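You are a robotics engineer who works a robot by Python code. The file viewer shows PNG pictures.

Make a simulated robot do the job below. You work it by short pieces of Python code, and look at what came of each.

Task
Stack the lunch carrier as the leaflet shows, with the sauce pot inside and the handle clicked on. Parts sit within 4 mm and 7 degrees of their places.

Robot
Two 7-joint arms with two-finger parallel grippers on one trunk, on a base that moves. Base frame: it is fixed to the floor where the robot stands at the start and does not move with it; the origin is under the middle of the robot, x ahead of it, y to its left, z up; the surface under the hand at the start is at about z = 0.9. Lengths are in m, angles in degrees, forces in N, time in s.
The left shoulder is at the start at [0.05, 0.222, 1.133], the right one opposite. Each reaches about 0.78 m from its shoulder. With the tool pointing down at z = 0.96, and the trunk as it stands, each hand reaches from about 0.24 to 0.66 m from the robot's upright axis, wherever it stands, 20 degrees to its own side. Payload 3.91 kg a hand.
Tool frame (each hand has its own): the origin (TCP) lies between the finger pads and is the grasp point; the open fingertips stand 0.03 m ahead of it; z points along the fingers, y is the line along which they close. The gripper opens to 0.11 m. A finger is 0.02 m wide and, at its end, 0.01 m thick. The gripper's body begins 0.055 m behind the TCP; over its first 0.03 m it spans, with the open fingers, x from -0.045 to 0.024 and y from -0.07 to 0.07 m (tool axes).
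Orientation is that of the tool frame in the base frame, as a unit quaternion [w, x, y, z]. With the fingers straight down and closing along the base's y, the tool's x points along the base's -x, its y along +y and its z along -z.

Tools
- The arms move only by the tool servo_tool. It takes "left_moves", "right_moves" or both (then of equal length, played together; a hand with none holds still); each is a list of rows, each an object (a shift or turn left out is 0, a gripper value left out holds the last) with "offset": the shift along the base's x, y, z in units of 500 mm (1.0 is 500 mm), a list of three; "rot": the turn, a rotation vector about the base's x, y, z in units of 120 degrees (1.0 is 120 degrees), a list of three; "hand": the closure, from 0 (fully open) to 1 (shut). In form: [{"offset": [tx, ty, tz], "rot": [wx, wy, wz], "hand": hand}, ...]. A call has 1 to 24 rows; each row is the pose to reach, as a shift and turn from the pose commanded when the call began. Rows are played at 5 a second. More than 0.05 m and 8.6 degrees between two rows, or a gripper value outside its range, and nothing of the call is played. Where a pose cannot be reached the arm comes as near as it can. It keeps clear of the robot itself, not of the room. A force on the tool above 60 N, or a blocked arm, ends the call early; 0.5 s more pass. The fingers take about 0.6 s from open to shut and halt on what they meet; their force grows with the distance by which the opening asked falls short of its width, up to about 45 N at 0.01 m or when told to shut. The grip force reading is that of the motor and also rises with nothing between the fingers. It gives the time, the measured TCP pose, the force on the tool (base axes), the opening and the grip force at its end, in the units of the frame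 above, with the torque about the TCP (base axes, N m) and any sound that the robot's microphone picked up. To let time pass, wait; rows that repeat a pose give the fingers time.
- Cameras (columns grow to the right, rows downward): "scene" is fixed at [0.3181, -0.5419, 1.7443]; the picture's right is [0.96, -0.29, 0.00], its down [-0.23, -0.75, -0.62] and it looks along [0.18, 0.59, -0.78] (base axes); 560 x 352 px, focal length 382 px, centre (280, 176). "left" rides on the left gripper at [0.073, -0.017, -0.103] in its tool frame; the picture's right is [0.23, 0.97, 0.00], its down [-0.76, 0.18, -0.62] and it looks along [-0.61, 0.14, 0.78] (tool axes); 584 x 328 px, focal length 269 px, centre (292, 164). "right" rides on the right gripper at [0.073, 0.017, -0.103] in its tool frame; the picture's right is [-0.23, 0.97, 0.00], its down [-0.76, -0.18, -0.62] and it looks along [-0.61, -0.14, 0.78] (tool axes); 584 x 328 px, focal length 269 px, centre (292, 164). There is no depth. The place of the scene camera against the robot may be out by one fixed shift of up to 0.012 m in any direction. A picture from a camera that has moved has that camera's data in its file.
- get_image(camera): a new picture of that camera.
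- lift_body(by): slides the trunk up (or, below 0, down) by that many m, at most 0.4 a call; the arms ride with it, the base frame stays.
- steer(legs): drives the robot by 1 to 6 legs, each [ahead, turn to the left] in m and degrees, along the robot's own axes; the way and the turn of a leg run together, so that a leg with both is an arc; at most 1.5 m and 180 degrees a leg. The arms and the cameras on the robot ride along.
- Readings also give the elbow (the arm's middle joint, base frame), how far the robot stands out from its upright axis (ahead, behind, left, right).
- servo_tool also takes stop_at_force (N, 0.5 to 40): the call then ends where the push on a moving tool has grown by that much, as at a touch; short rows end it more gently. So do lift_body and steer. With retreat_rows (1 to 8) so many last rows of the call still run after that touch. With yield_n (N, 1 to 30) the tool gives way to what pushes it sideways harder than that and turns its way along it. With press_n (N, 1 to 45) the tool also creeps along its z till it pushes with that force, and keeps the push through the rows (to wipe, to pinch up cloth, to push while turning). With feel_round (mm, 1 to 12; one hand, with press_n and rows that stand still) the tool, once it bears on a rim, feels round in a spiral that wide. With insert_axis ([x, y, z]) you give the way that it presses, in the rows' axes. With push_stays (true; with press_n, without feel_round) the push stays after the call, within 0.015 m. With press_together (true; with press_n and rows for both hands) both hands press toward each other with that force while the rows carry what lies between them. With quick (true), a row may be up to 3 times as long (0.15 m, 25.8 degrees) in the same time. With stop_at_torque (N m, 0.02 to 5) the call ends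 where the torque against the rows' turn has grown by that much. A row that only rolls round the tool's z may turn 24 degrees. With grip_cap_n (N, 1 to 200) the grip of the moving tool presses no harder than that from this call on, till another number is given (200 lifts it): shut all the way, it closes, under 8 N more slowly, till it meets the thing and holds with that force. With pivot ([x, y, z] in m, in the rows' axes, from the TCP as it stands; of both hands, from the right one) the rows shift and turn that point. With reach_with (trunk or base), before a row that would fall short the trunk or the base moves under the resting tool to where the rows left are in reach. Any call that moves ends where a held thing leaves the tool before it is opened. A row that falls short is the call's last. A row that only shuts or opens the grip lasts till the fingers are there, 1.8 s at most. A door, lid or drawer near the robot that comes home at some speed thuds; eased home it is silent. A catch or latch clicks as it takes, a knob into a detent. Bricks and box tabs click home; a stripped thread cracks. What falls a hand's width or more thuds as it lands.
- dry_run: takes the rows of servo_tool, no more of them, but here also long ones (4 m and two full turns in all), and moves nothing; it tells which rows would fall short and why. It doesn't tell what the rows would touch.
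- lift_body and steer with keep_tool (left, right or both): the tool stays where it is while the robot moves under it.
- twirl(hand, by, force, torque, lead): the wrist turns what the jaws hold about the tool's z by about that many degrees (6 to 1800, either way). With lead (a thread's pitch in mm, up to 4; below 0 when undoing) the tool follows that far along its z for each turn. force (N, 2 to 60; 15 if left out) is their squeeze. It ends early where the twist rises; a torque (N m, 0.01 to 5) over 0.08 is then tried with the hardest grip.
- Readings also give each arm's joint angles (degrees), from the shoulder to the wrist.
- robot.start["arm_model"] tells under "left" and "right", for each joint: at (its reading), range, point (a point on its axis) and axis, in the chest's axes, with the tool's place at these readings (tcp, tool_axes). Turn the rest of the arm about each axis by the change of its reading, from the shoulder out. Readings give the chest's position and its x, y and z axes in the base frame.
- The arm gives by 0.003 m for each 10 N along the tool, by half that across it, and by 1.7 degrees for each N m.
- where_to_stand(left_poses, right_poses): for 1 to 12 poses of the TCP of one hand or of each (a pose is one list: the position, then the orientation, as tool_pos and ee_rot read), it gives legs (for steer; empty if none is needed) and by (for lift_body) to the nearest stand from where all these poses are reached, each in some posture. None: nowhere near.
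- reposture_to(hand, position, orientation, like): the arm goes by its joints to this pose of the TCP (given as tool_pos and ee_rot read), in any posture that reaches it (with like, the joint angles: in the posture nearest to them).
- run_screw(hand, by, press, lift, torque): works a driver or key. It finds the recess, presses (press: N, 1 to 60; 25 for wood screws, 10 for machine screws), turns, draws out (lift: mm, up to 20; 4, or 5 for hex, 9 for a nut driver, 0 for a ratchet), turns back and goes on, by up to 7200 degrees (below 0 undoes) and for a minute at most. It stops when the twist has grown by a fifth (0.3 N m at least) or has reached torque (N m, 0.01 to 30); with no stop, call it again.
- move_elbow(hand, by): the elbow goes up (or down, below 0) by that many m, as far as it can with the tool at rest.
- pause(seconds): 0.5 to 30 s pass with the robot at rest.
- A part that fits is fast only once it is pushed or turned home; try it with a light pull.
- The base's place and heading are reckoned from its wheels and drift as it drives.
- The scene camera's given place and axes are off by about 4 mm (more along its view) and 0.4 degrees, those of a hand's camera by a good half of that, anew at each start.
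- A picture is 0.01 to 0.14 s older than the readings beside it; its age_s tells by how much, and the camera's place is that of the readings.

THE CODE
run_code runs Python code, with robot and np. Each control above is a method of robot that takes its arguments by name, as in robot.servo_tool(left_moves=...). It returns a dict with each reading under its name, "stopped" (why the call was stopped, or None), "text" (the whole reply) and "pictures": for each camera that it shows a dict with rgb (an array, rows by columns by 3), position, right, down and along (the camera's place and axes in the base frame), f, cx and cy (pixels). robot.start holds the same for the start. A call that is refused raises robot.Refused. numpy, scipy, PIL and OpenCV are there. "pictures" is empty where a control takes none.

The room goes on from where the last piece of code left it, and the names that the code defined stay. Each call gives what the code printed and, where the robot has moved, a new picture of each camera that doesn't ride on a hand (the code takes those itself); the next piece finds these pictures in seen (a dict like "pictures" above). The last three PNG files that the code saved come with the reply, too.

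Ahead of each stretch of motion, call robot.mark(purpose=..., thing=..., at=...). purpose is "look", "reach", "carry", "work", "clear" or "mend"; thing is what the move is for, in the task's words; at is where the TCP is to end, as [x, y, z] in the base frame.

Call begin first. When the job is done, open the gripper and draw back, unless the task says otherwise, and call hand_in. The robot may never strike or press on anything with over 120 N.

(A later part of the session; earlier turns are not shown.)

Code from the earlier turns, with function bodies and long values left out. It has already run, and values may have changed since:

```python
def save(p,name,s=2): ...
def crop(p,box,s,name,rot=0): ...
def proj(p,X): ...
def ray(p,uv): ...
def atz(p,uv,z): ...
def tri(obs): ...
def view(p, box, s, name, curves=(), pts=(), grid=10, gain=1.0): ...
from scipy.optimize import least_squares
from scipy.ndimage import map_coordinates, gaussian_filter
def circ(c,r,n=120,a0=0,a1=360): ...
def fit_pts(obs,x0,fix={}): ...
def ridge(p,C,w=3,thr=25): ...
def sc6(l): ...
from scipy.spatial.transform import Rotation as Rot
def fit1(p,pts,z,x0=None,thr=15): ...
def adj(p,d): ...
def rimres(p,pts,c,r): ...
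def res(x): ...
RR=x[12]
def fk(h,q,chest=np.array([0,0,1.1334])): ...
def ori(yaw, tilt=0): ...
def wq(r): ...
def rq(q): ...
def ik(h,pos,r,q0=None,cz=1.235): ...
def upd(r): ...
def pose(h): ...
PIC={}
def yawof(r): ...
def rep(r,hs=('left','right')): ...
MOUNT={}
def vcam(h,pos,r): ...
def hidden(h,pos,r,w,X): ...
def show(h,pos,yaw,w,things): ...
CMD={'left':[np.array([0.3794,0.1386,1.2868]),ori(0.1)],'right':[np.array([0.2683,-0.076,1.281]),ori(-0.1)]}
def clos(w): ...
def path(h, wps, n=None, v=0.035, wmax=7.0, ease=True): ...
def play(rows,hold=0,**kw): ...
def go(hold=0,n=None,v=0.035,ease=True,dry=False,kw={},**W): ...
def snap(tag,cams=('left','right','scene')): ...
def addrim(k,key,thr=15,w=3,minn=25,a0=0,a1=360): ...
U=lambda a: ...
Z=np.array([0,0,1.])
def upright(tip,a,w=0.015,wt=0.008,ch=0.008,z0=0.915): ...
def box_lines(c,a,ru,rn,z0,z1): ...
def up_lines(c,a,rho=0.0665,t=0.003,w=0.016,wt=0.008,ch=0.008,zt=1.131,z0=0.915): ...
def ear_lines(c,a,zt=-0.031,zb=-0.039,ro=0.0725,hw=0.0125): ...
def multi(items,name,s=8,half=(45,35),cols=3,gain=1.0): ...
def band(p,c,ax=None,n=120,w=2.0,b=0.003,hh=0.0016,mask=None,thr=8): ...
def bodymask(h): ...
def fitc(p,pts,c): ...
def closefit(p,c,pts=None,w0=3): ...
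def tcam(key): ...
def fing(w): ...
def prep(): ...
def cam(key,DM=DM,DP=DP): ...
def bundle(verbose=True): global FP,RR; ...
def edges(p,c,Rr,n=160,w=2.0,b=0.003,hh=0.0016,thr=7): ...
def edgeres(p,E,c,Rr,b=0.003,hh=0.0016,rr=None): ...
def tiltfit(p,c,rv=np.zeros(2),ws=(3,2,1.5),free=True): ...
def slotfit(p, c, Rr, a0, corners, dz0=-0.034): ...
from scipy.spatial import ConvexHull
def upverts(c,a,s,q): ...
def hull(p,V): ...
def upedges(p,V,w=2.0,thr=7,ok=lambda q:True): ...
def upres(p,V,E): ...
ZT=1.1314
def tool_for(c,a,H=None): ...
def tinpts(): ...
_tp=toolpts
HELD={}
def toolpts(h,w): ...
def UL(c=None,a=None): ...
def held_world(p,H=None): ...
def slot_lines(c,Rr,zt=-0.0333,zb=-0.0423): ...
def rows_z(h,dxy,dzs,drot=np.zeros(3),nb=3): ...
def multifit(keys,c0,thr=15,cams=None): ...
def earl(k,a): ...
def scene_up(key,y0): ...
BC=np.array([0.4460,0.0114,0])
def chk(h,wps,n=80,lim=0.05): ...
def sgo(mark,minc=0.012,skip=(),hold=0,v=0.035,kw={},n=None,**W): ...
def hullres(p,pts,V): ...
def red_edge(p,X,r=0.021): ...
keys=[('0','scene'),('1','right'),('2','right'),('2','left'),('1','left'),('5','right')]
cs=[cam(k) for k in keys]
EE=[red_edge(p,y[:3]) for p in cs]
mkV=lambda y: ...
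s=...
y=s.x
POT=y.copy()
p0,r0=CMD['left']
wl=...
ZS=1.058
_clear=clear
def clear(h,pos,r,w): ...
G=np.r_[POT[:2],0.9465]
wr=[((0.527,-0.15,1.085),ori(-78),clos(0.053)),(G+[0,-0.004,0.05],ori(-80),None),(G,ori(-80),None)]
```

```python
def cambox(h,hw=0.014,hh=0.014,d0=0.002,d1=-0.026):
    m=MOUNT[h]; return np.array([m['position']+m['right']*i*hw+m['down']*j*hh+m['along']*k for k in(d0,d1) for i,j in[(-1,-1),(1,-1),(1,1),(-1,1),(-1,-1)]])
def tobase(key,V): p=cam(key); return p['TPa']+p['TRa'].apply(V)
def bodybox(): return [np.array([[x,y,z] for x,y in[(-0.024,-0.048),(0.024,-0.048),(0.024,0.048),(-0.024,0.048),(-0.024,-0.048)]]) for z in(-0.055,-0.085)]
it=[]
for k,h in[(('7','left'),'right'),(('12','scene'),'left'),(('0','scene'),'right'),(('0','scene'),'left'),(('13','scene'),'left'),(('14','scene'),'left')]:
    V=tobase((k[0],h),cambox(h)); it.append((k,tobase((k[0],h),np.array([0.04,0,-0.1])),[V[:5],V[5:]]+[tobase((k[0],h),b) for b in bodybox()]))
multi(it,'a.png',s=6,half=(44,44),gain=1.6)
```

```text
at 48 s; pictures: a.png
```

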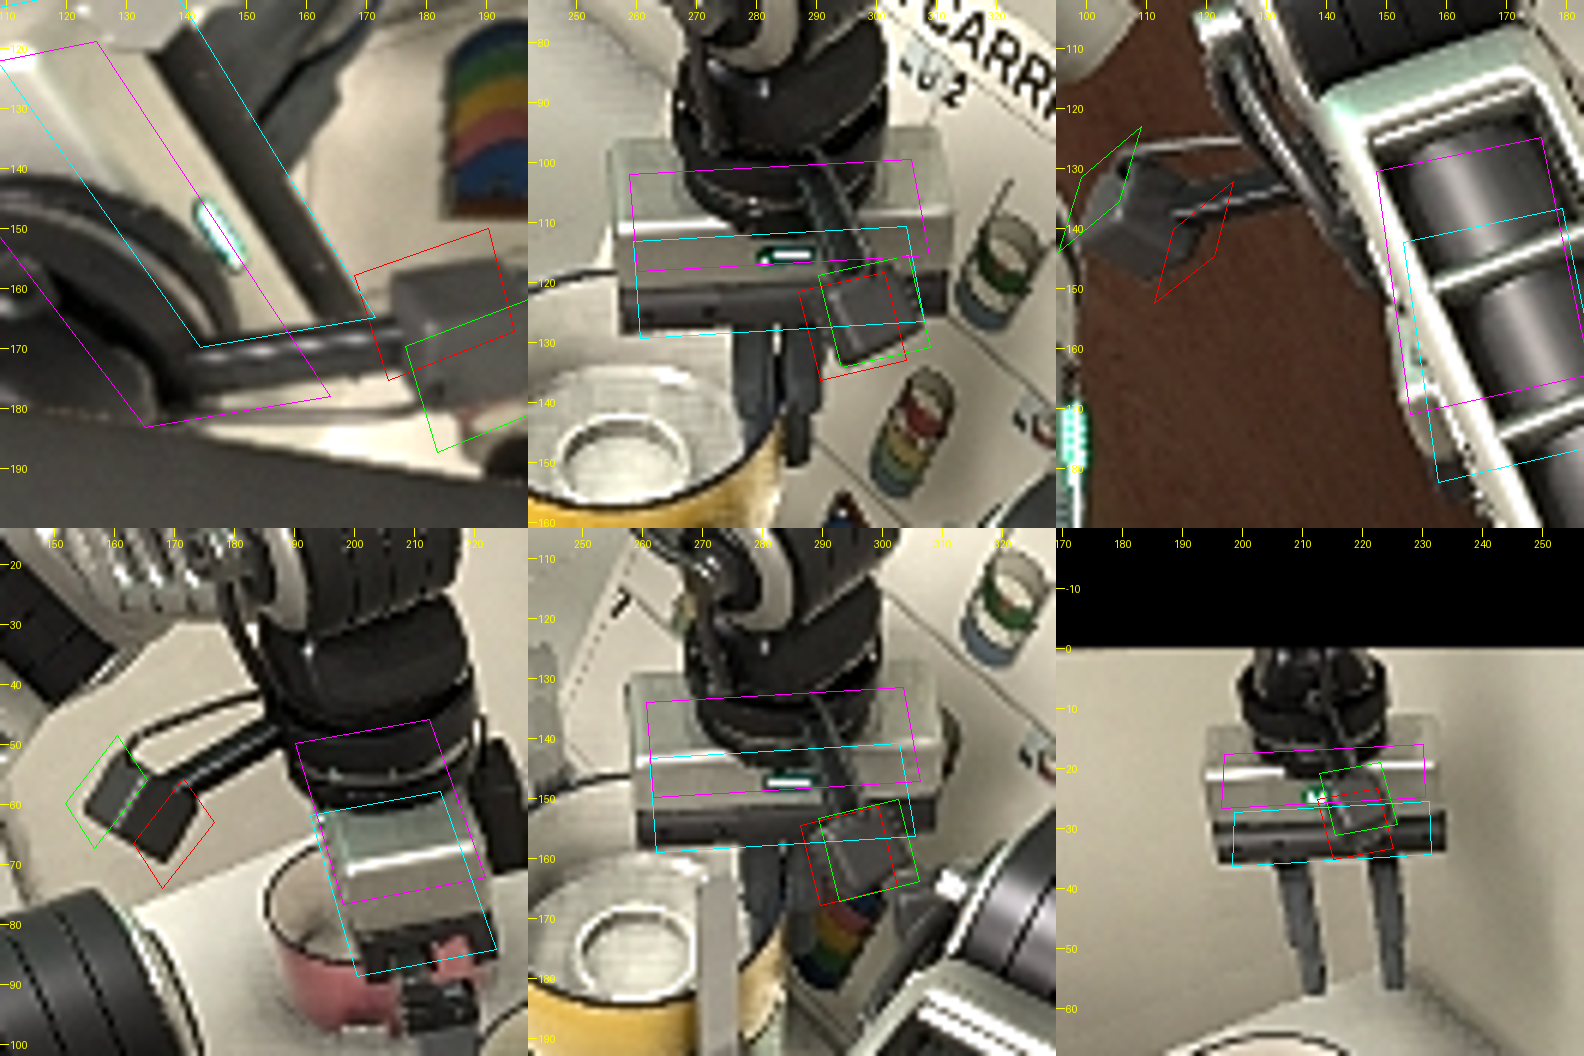

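```python
def toolpts(h,w):
    o=_tp(h,w); m=MOUNT[h]; ls=np.linspace
    o['cam']=np.array([m['position']+m['right']*i+m['down']*j+m['along']*k for i in ls(-.015,.015,4) for j in ls(-.015,.015,4) for k in ls(0.002,-0.027,4)]+[m['position']*(1-t)+np.array([0.03,0,-0.13])*t+[0,s*0.006,0] for t in ls(0,1,6) for s in(1,-1)])
    if h in HELD: o['held']=HELD[h]
    return o
wr=[((0.527,-0.15,1.085),ori(-79),clos(0.053)),(G+[0,-0.004,0.05],ori(-82),None),(G,ori(-82),None)]
if sgo(('reach','sauce pot'),minc=0.008,right=wr,v=0.028):
    snap('15',['right']); save(PIC['15','right'],'r.png')
    p=cam(('15','right'))
    view(p,(200,60,390,220),7,'a.png',[circ(POT[:3],0.021),circ(POT[:3]-Z*0.005,0.021),circ([POT[0],POT[1],0.902],0.020)])
```

```text
right {'body-up': (0.017, 75), 'body-leaf': (0.024, 79), 'fing-up': (0.032, 79), 'fing-leaf': (0.01, 79), 'body-tin': (0.026, 73), 'fing-tin': (0.04, 76), 'cam-tin': (0.02, 71)}
12 every row is in reach
t 51.2 stopped: None
right [ 0.533  -0.0884  0.9471] [-81.89  -0.25  -0.06] F [-0.4, -0.1, 0.5] T [0.01, -0.02, -0.03] w 0.0524 g 0.0 q [89.8, 16.1, -110.2, 67.6, -82.5, 71.1, -47.7] el [0.3407, -0.2874, 1.2285]
  | right joints allow a turn about the tool's z of: [220.0, -120.0]
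  | chest position: [0.0001, -0.0008, 1.2337]
  cmd-meas right [ 0.1  0.5 -0.6] [ 0.06  0.25 -0.11]
at 51 s; pictures: scene, r.png, a.png
```

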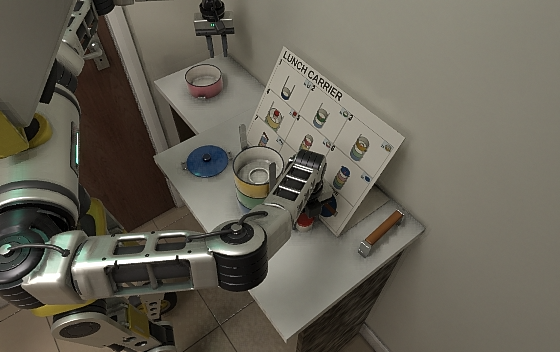

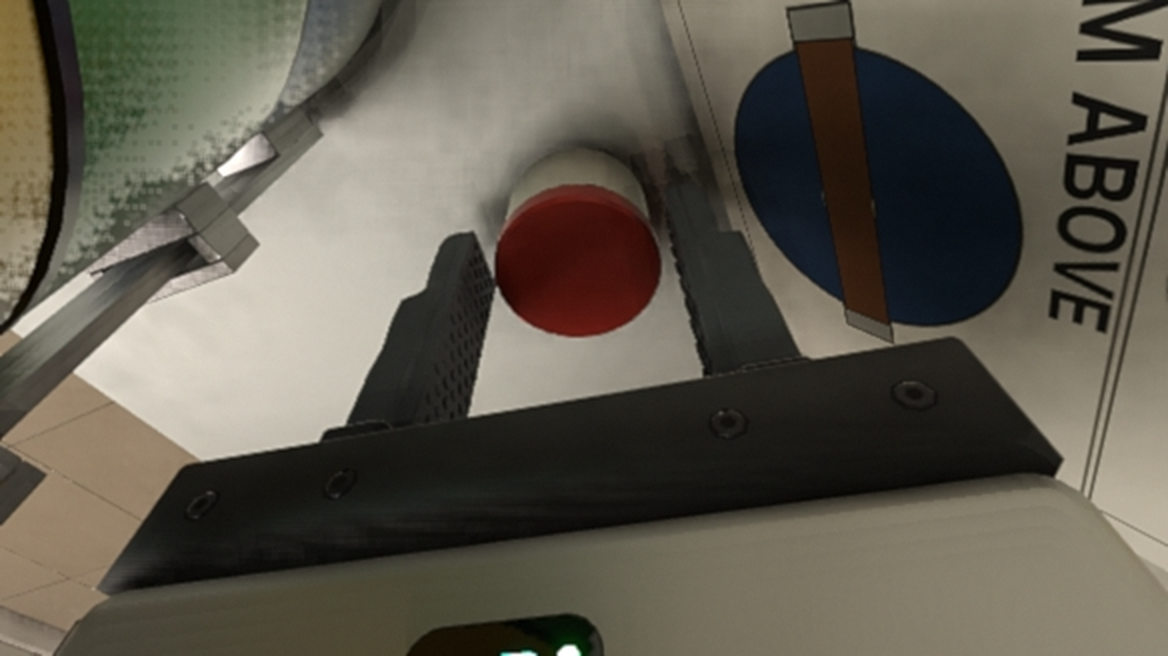

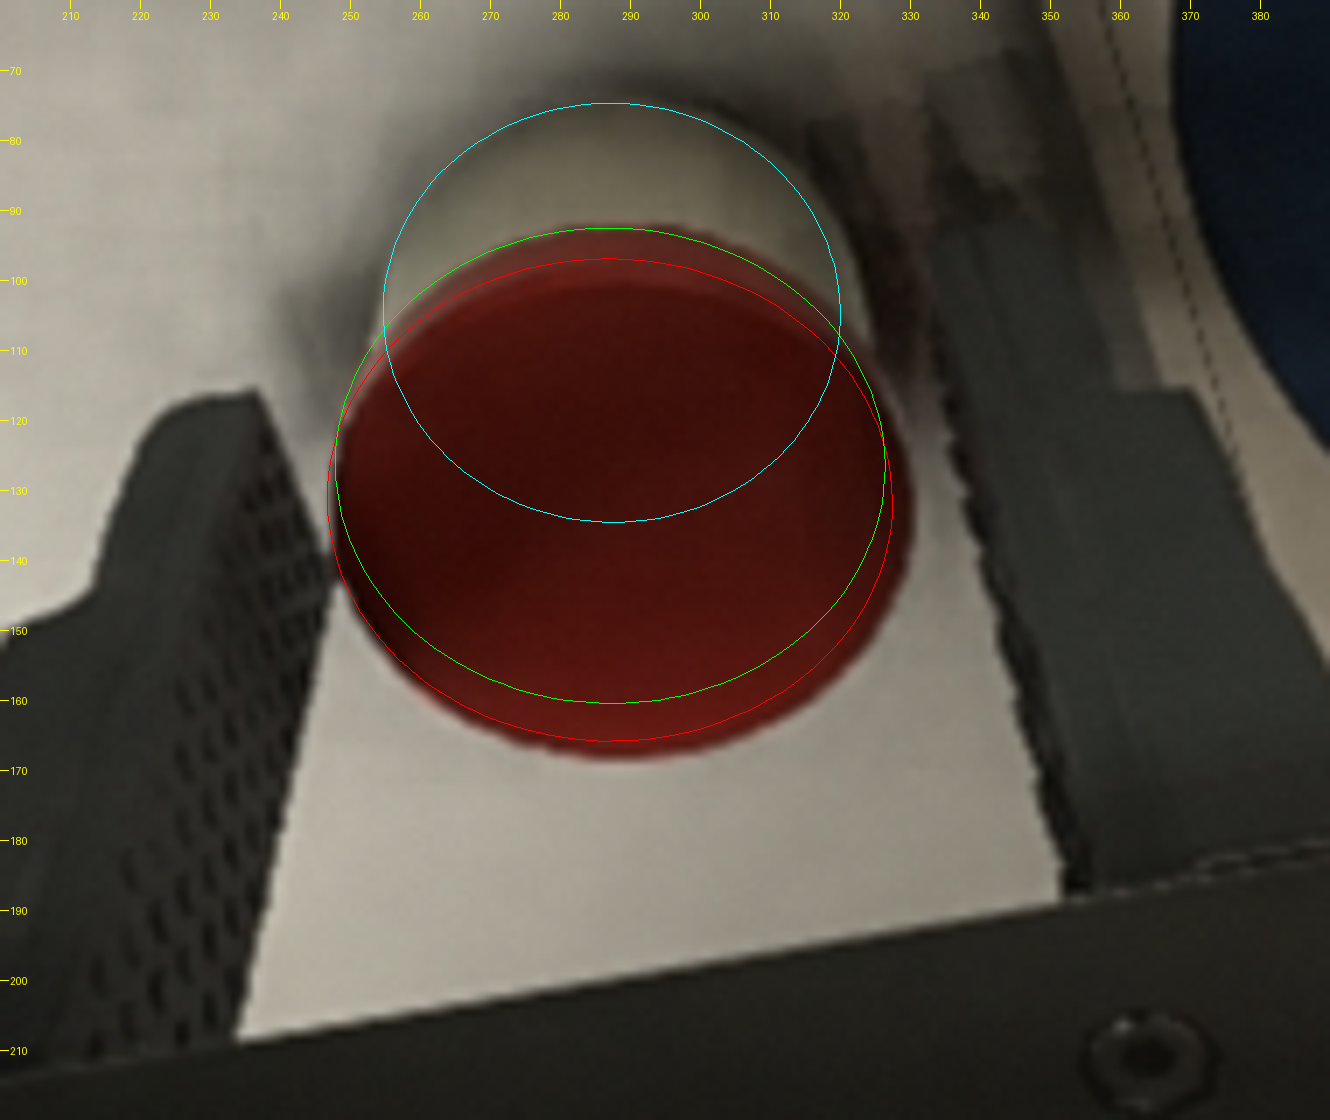

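```python
p0,r0=CMD['right']
go(right=[(p0+[0.0008,0,0],r0,1.0)],n=3,hold=2,kw={'grip_cap_n':18})
snap('16',['right']); p=cam(('16','right'))
view(p,(200,60,390,220),7,'a.png',[circ(POT[:3]+[0.001,0,0.0015],0.021),circ(POT[:3]+[0.001,0,-0.006],0.021),circ([POT[0]+0.001,POT[1],0.902],0.0205)],gain=1.5)
```

```text
t 52.7 stopped: None
right [ 0.5321 -0.0869  0.9455] [-82.13  -0.32   0.02] F [-0.8, -0.7, -0.2] T [-0.03, -0.03, -0.02] w 0.0424 g 16.3 q [89.7, 15.9, -110.2, 67.5, -82.5, 71.1, -47.3] el [0.3429, -0.2832, 1.2263]
  | right joints allow a turn about the tool's z of: [220.0, -120.0]
  | chest position: [-0.0, -0.0008, 1.2336]
  cmd-meas right [ 1.8 -1.   1. ] [-0.02  0.32  0.13]
at 53 s; pictures: scene, a.png
```

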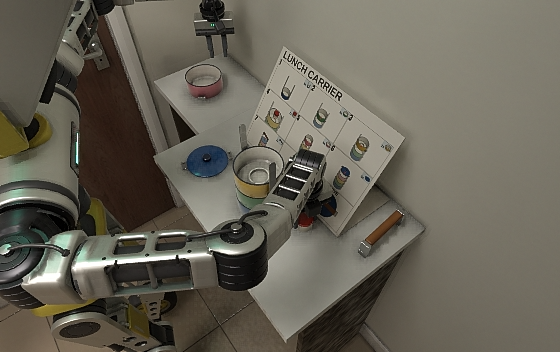

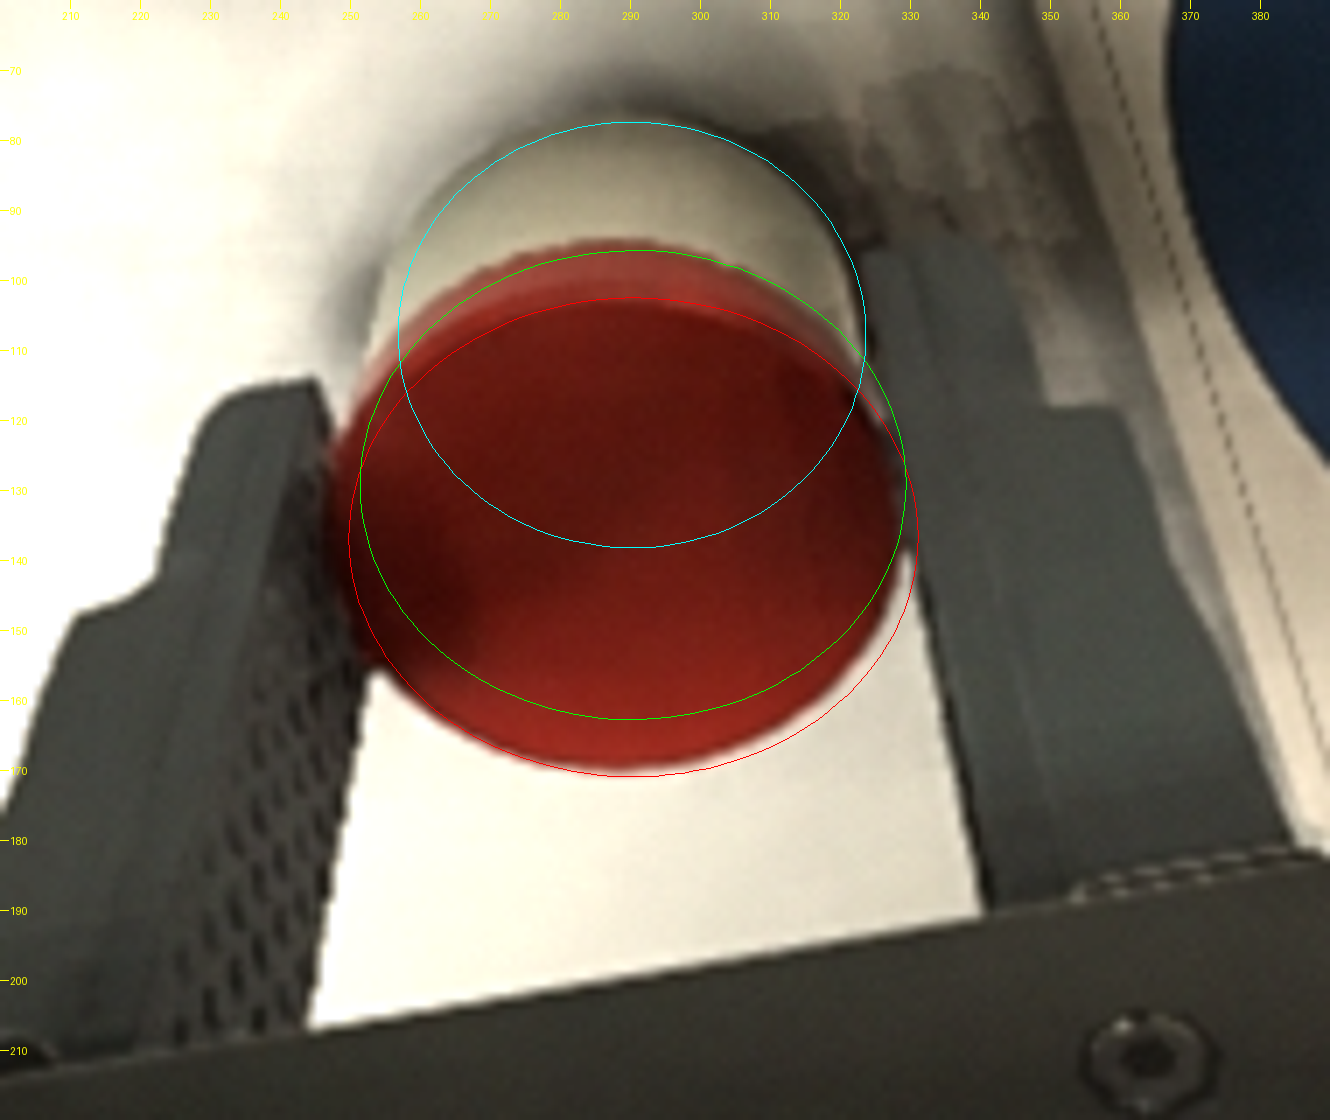

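```python
pts=[(288,94.2),(265,100.5),(252,116),(310,101),(287,169.7),(270,166),(256,157.5),(305,166),(320,156),(327,145)]
s=least_squares(lambda y:np.r_[hullres(p,pts,np.vstack([circ(y[:3],0.0213,90),circ(y[:3]-Z*y[3],0.0213,90)])),(y[2]-0.935)/0.001,(y[3]-0.008)/0.001],[0.533,-0.088,0.935,0.008],x_scale=0.001); print(s.x,s.fun.round(1))
PH=p['TRa'].inv().apply(s.x[:3]-p['TPa']); print(PH)
HELD['right']=np.vstack([circ([PH[0],PH[1],z],0.0213,20) for z in(0.011,0.028,0.045)])
Rt=ori(-100); Pt=np.r_[BC[:2],1.072]-Rt.apply(PH)*[1,1,0]; print(Pt)
p0,r0=CMD['right']
wr=[(p0+Z*0.07,r0,None),((0.534,-0.07,1.105),ori(-84),None),((0.525,-0.01,1.135),ori(-92),None),((0.48,0.014,1.135),ori(-98),None),(Pt+[0.003,0,0.04],Rt,None),(Pt,Rt,None)]
if sgo(('carry','sauce pot'),minc=0.009,right=wr,v=0.028,hold=1):
    snap('17',['right','scene']); save(PIC['17','right'],'r.png'); p=cam(('17','right'))
    c,Rr=tiltfit(p,BC+Z*1.057,free=False,ws=(4,3,2,1.5))
    pc=p['TPa']+p['TRa'].apply(PH); print('pot',pc,'diff',(c-pc))
    view(p,(150,0,440,220),5,'a.png',[circ(c,RR),circ(c-Z*0.042,0.0222),circ(c-Z*0.042,0.025),circ(pc,0.0213),circ(pc-Z*0.033,0.0205)],gain=1.2)
```

```text
[ 0.5326 -0.0877  0.9339  0.0073] [ 0.  -0.1 -1.  -0.6 -0.2 -0.5  0.2 -0.7 -0.5 -0.  -1.1 -0.7]
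[-0.0008  0.0002  0.0121]
[0.446  0.0122 1.072 ]
right {'body-up': (0.009, 30), 'body-leaf': (0.024, 0), 'fing-up': (0.041, 44), 'fing-leaf': (0.033, 0), 'cam-up': (0.047, 79), 'held-up': (0.041, 42), 'held-leaf': (0.018, 0), 'body-tin': (0.026, 0), 'fing-tin': (0.036, 79), 'cam-tin': (0.021, 3), 'held-tin': (0.029, 43)}
15 every row is in reach
t 56.2 stopped: None
right [0.4444 0.0137 1.0704] [-100.07   -0.24   -0.1 ] F [0.4, -0.4, -0.2] T [-0.04, 0.01, 0.01] w 0.0424 g 16.2 q [106.8, 8.7, -106.4, 84.5, -72.1, 78.5, -8.3] el [0.3353, -0.2496, 1.3117]
  | right joints allow a turn about the tool's z of: [200.0, -160.0]
  | chest position: [-0.0003, -0.0002, 1.2318]
  cmd-meas right [ 1.6 -1.5  1.6] [0.1  0.24 0.07]
n 135 mad 0.16 c [0.4474 0.011  1.0577] tilt [0. 0.] b,h [0.     0.0051]
pot [0.445  0.0129 1.0582] diff [ 0.0024 -0.0019 -0.0005]
at 56 s; pictures: scene, r.png, a.png
```

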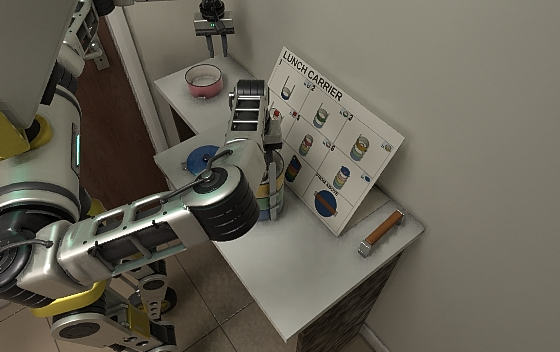

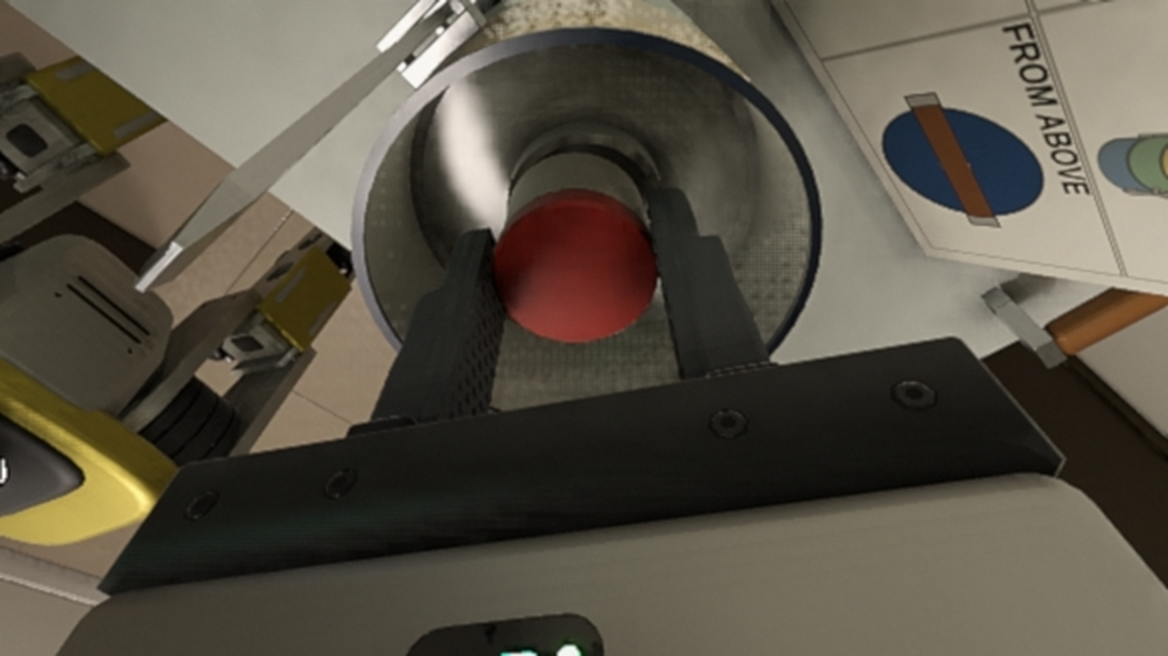

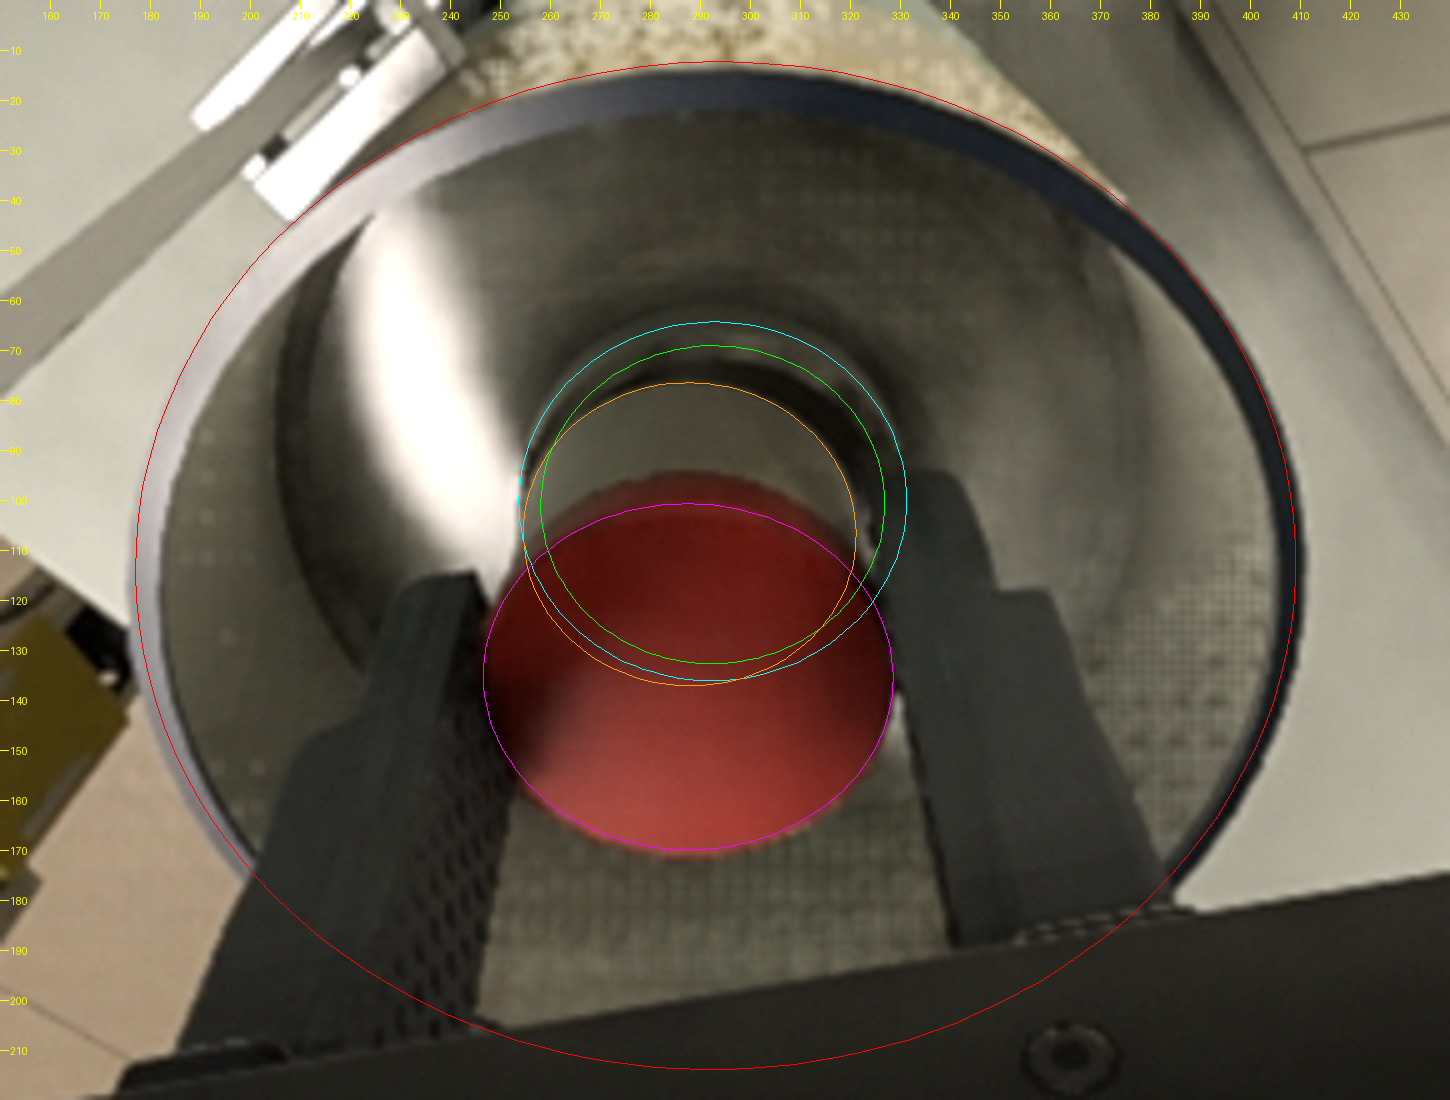

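```python
def tiltfit(p,c,rv=np.zeros(2),ws=(3,2,1.5),free=True):
    x=np.r_[c,rv]; mkr=lambda x:Rot.from_rotvec([x[3],x[4],0])
    for w in ws:
        E=edges(p,x[:3],mkr(x),w=w,b=0.0028,hh=0.0019)
        f=lambda x:np.r_[edgeres(p,E,x[:3],mkr(x),0.0028,0.0019),x[3:5]/(0.1 if free else 1e-5)]
        s=least_squares(f,x,loss='soft_l1',f_scale=0.3,x_scale=0.01); x=s.x
    print('n',len(E),'mad',np.median(abs(s.fun)).round(2),'c',x[:3],'tilt',np.degrees(x[3:5]).round(2))
    return x[:3],mkr(x)
c,_=fitc(p,[(295,18),(179.3,115),(407.5,112),(350,27.5),(240,29),(392,168),(200,171)],c)
c,Rr=tiltfit(p,c,free=False,ws=(2,1.5)); tiltfit(p,c,ws=(1.5,))
print('diff',c-pc)
view(p,(50,0,440,220),4,'a.png',[circ(c,RR),circ(c-Z*0.042,0.0222),circ(c-Z*0.042,0.025)]+UL()[:2],gain=1.2)
view(p,(55,95,115,155),14,'b.png',UL()[:2],gain=1.2)
for uv in[(69.5,144.5),(88,122.5)]: 
    X=atz(p,uv,ZT); print(X,np.linalg.norm((X-c)[:2]),np.degrees(np.arctan2(*(X-c)[1::-1])))
```

```text
n 154 mad 0.28 c [0.4467 0.0091 1.0568] tilt [0. 0.]
n 149 mad 0.26 c [0.4468 0.0092 1.0568] tilt [ 0.91 -0.12]
diff [ 0.0017 -0.0038 -0.0014]
[0.424  0.0728 1.1314] 0.06762504712034909 109.60726432031036
[0.4316 0.075  1.1314] 0.06763813022016138 102.96875696851902
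at 56 s; pictures: a.png, b.png
```

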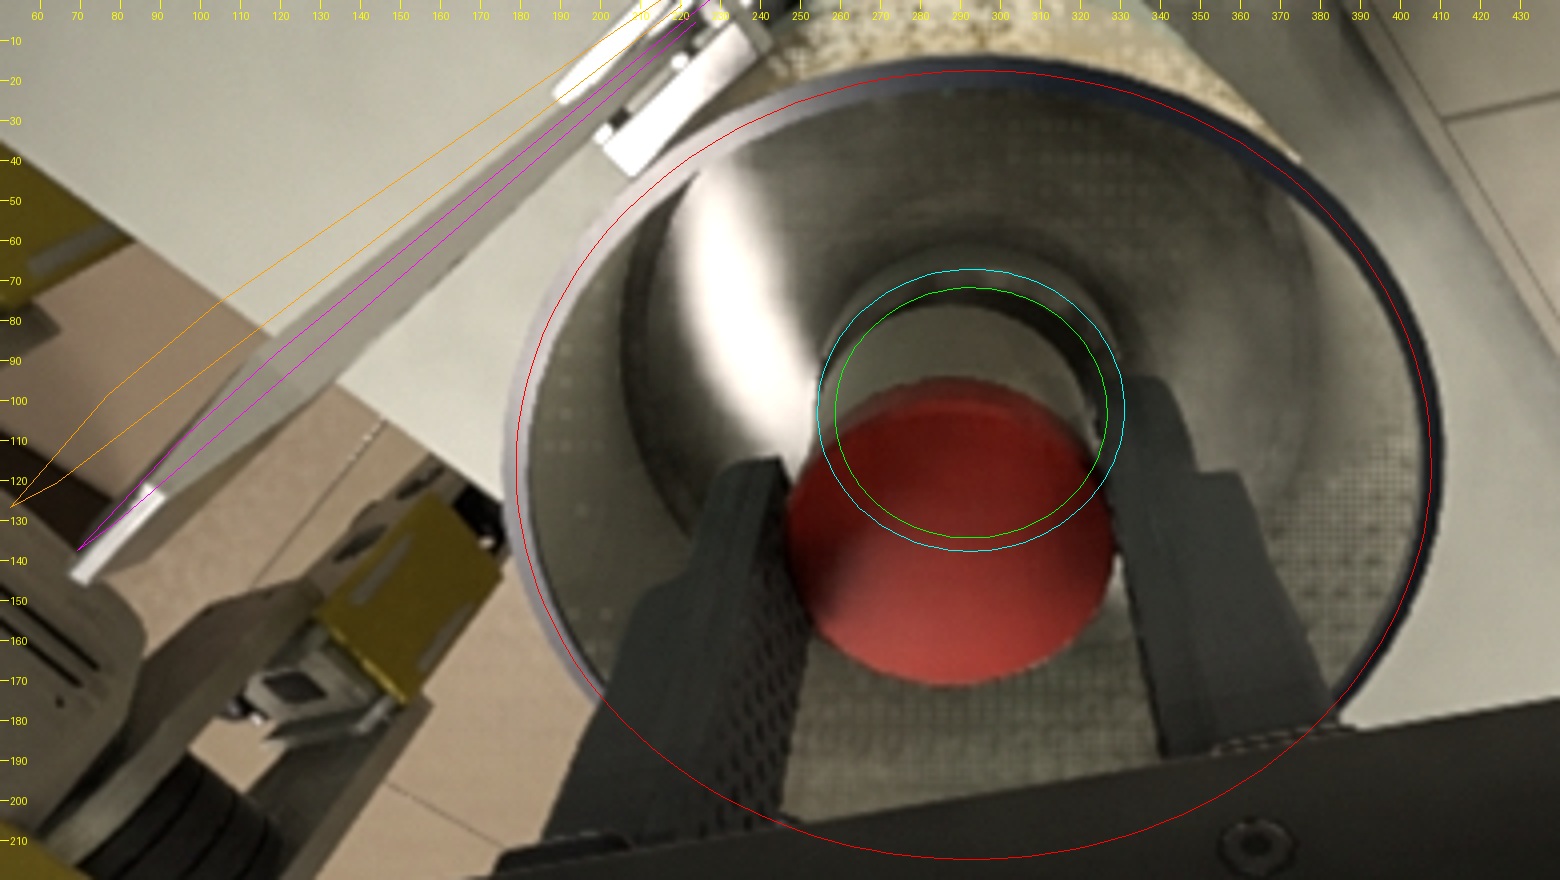

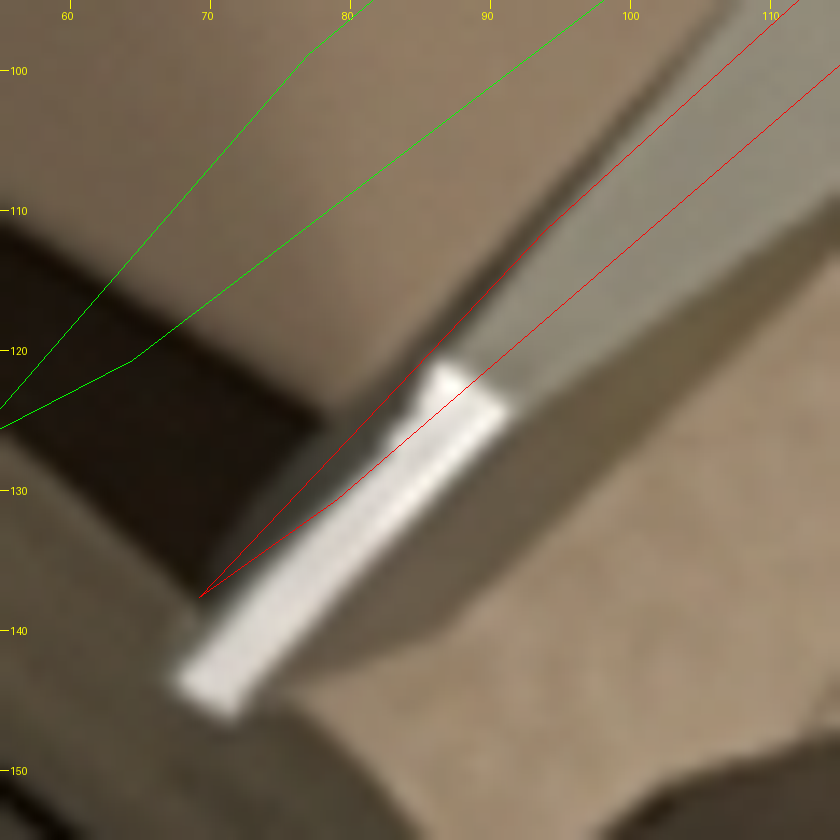

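```python
CY=c.copy()
robot.mark(purpose='carry',thing='sauce pot',at=[0.4465,0.010,1.051])
r=play({'right':rows_z('right',[0.0015,-0.0036],[0.001,0.002,0.004,0.006,0.008,0.010,0.012,0.014,0.016,0.0175,0.019,0.0205,0.022,0.0235])},stop_at_force=2.5)
snap('18',['right']); p=cam(('18','right'))
c,Rr=tiltfit(p,CY,free=False,ws=(3,2,1.5))
pc=p['TPa']+p['TRa'].apply(PH); print('pot',pc,'diff',(c-pc))
view(p,(130,0,460,220),5,'a.png',[circ(c,RR),circ(c-Z*0.042,0.0222),circ(c-Z*0.042,0.025)],gain=1.3)
```

```text
t 58.2 stopped: stopped in row 8 (right hand): the force on the tool changed by as much as was asked; the commanded pose now lies on the row's line, as far along as the tool got
right [0.4451 0.0096 1.0627] [-100.07   -0.24   -0.1 ] F [-0.6, 0.4, -0.6] T [-0.04, 0.01, -0.01] w 0.0424 g 16.2 q [106.0, 9.3, -107.0, 84.9, -72.9, 77.8, -8.6] el [0.3365, -0.2506, 1.3087]
  | right joints allow a turn about the tool's z of: [200.0, -160.0]
  | chest position: [-0.0002, -0.0002, 1.2317]
  | stopped in row 8 (right hand): the force on the tool changed by as much as was asked; the commanded pose now lies on the row's line, as far along as the tool got
  cmd-meas right [0. 0. 0.] [0. 0. 0.]
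n 162 mad 0.28 c [0.4461 0.0094 1.0577] tilt [0. 0.]
pot [0.4463 0.009  1.0506] diff [-0.0002  0.0005  0.0071]
at 58 s; pictures: scene, a.png
```

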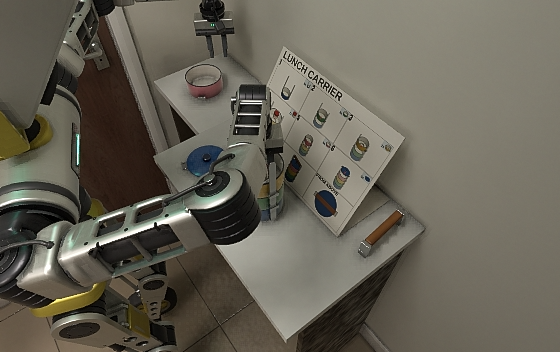

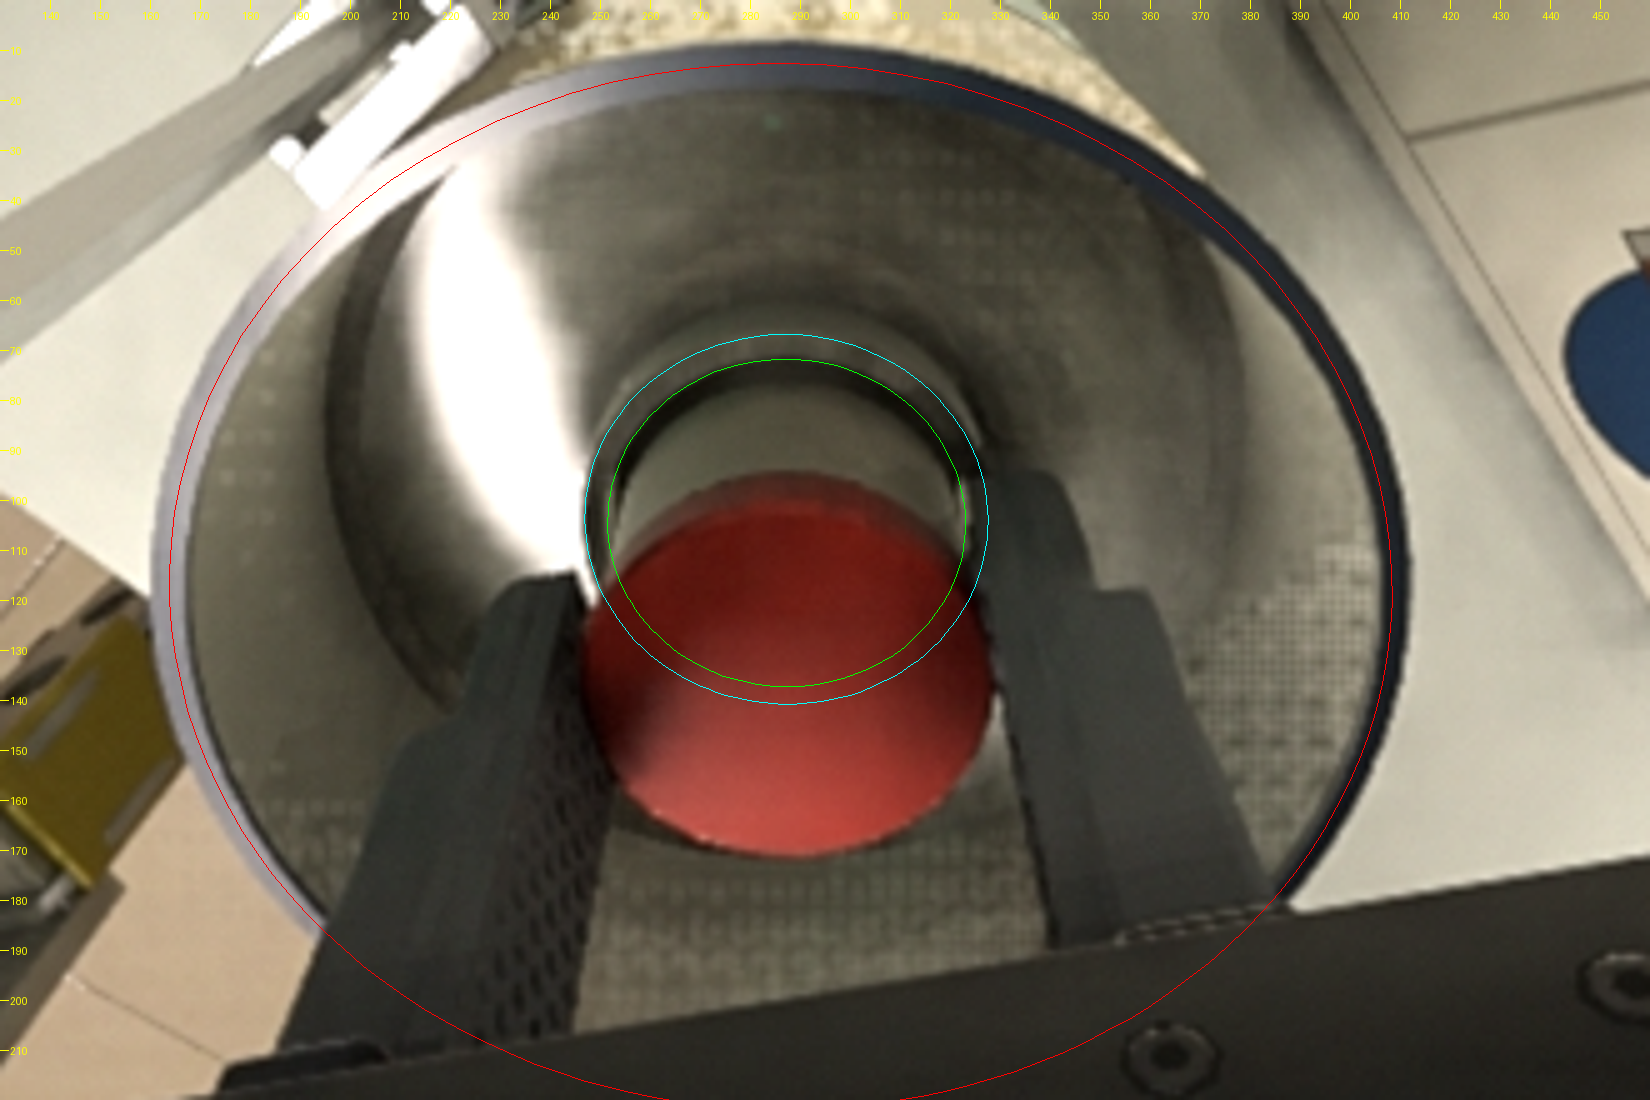

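```python
view(p,(235,55,340,130),14,'a.png',gain=2.2)
p10=cam(('11','left')); c10,R10=held_world(p10)
# ring top face from the earlier close picture
g=p10['rgb'].astype(float).mean(-1)
def ringedge(p,c,Rr,r,z,sg,w=3):
    V=c+Rr.apply(circ([0,0,z],r,60)); uv=proj(p,V); c0=uv.mean(0); out=[]; g=gaussian_filter(p['rgb'].astype(float).mean(-1),0.6)
    for q in uv:
        m=(q-c0)/np.linalg.norm(q-c0); s=np.arange(-w,w,0.1); f=lambda s:map_coordinates(g,[q[1]+m[1]*s-.5,q[0]+m[0]*s-.5],order=1)
        d=(f(s+.5)-f(s-.5))*sg; i=d.argmax()
        if d[i]>6: out.append(q+m*s[i])
    return np.array(out)
for r_,sg in((0.0222,1),(0.025,-1)):
    E=ringedge(p10,c10,R10,r_,-0.042,sg,2.2); E4=np.c_[E,np.zeros((len(E),2))]
    s=least_squares(lambda y:edgeres(p10,E4,c10+R10.apply([0,0,y[1]]),R10,0,0,y[0]),[r_,-0.042],loss='soft_l1',f_scale=0.3,x_scale=0.001); print(s.x,len(E),np.median(abs(s.fun)))
view(p10,(330,80,450,185),12,'b.png',[c10+R10.apply(circ([0,0,z],0.0222)) for z in(-0.042,-0.047,-0.051)])
```

```text
[ 0.0224 -0.0412] 56 0.2526902827543521
[ 0.0256 -0.0411] 60 0.1792562674885607
at 58 s; pictures: a.png, b.png
```

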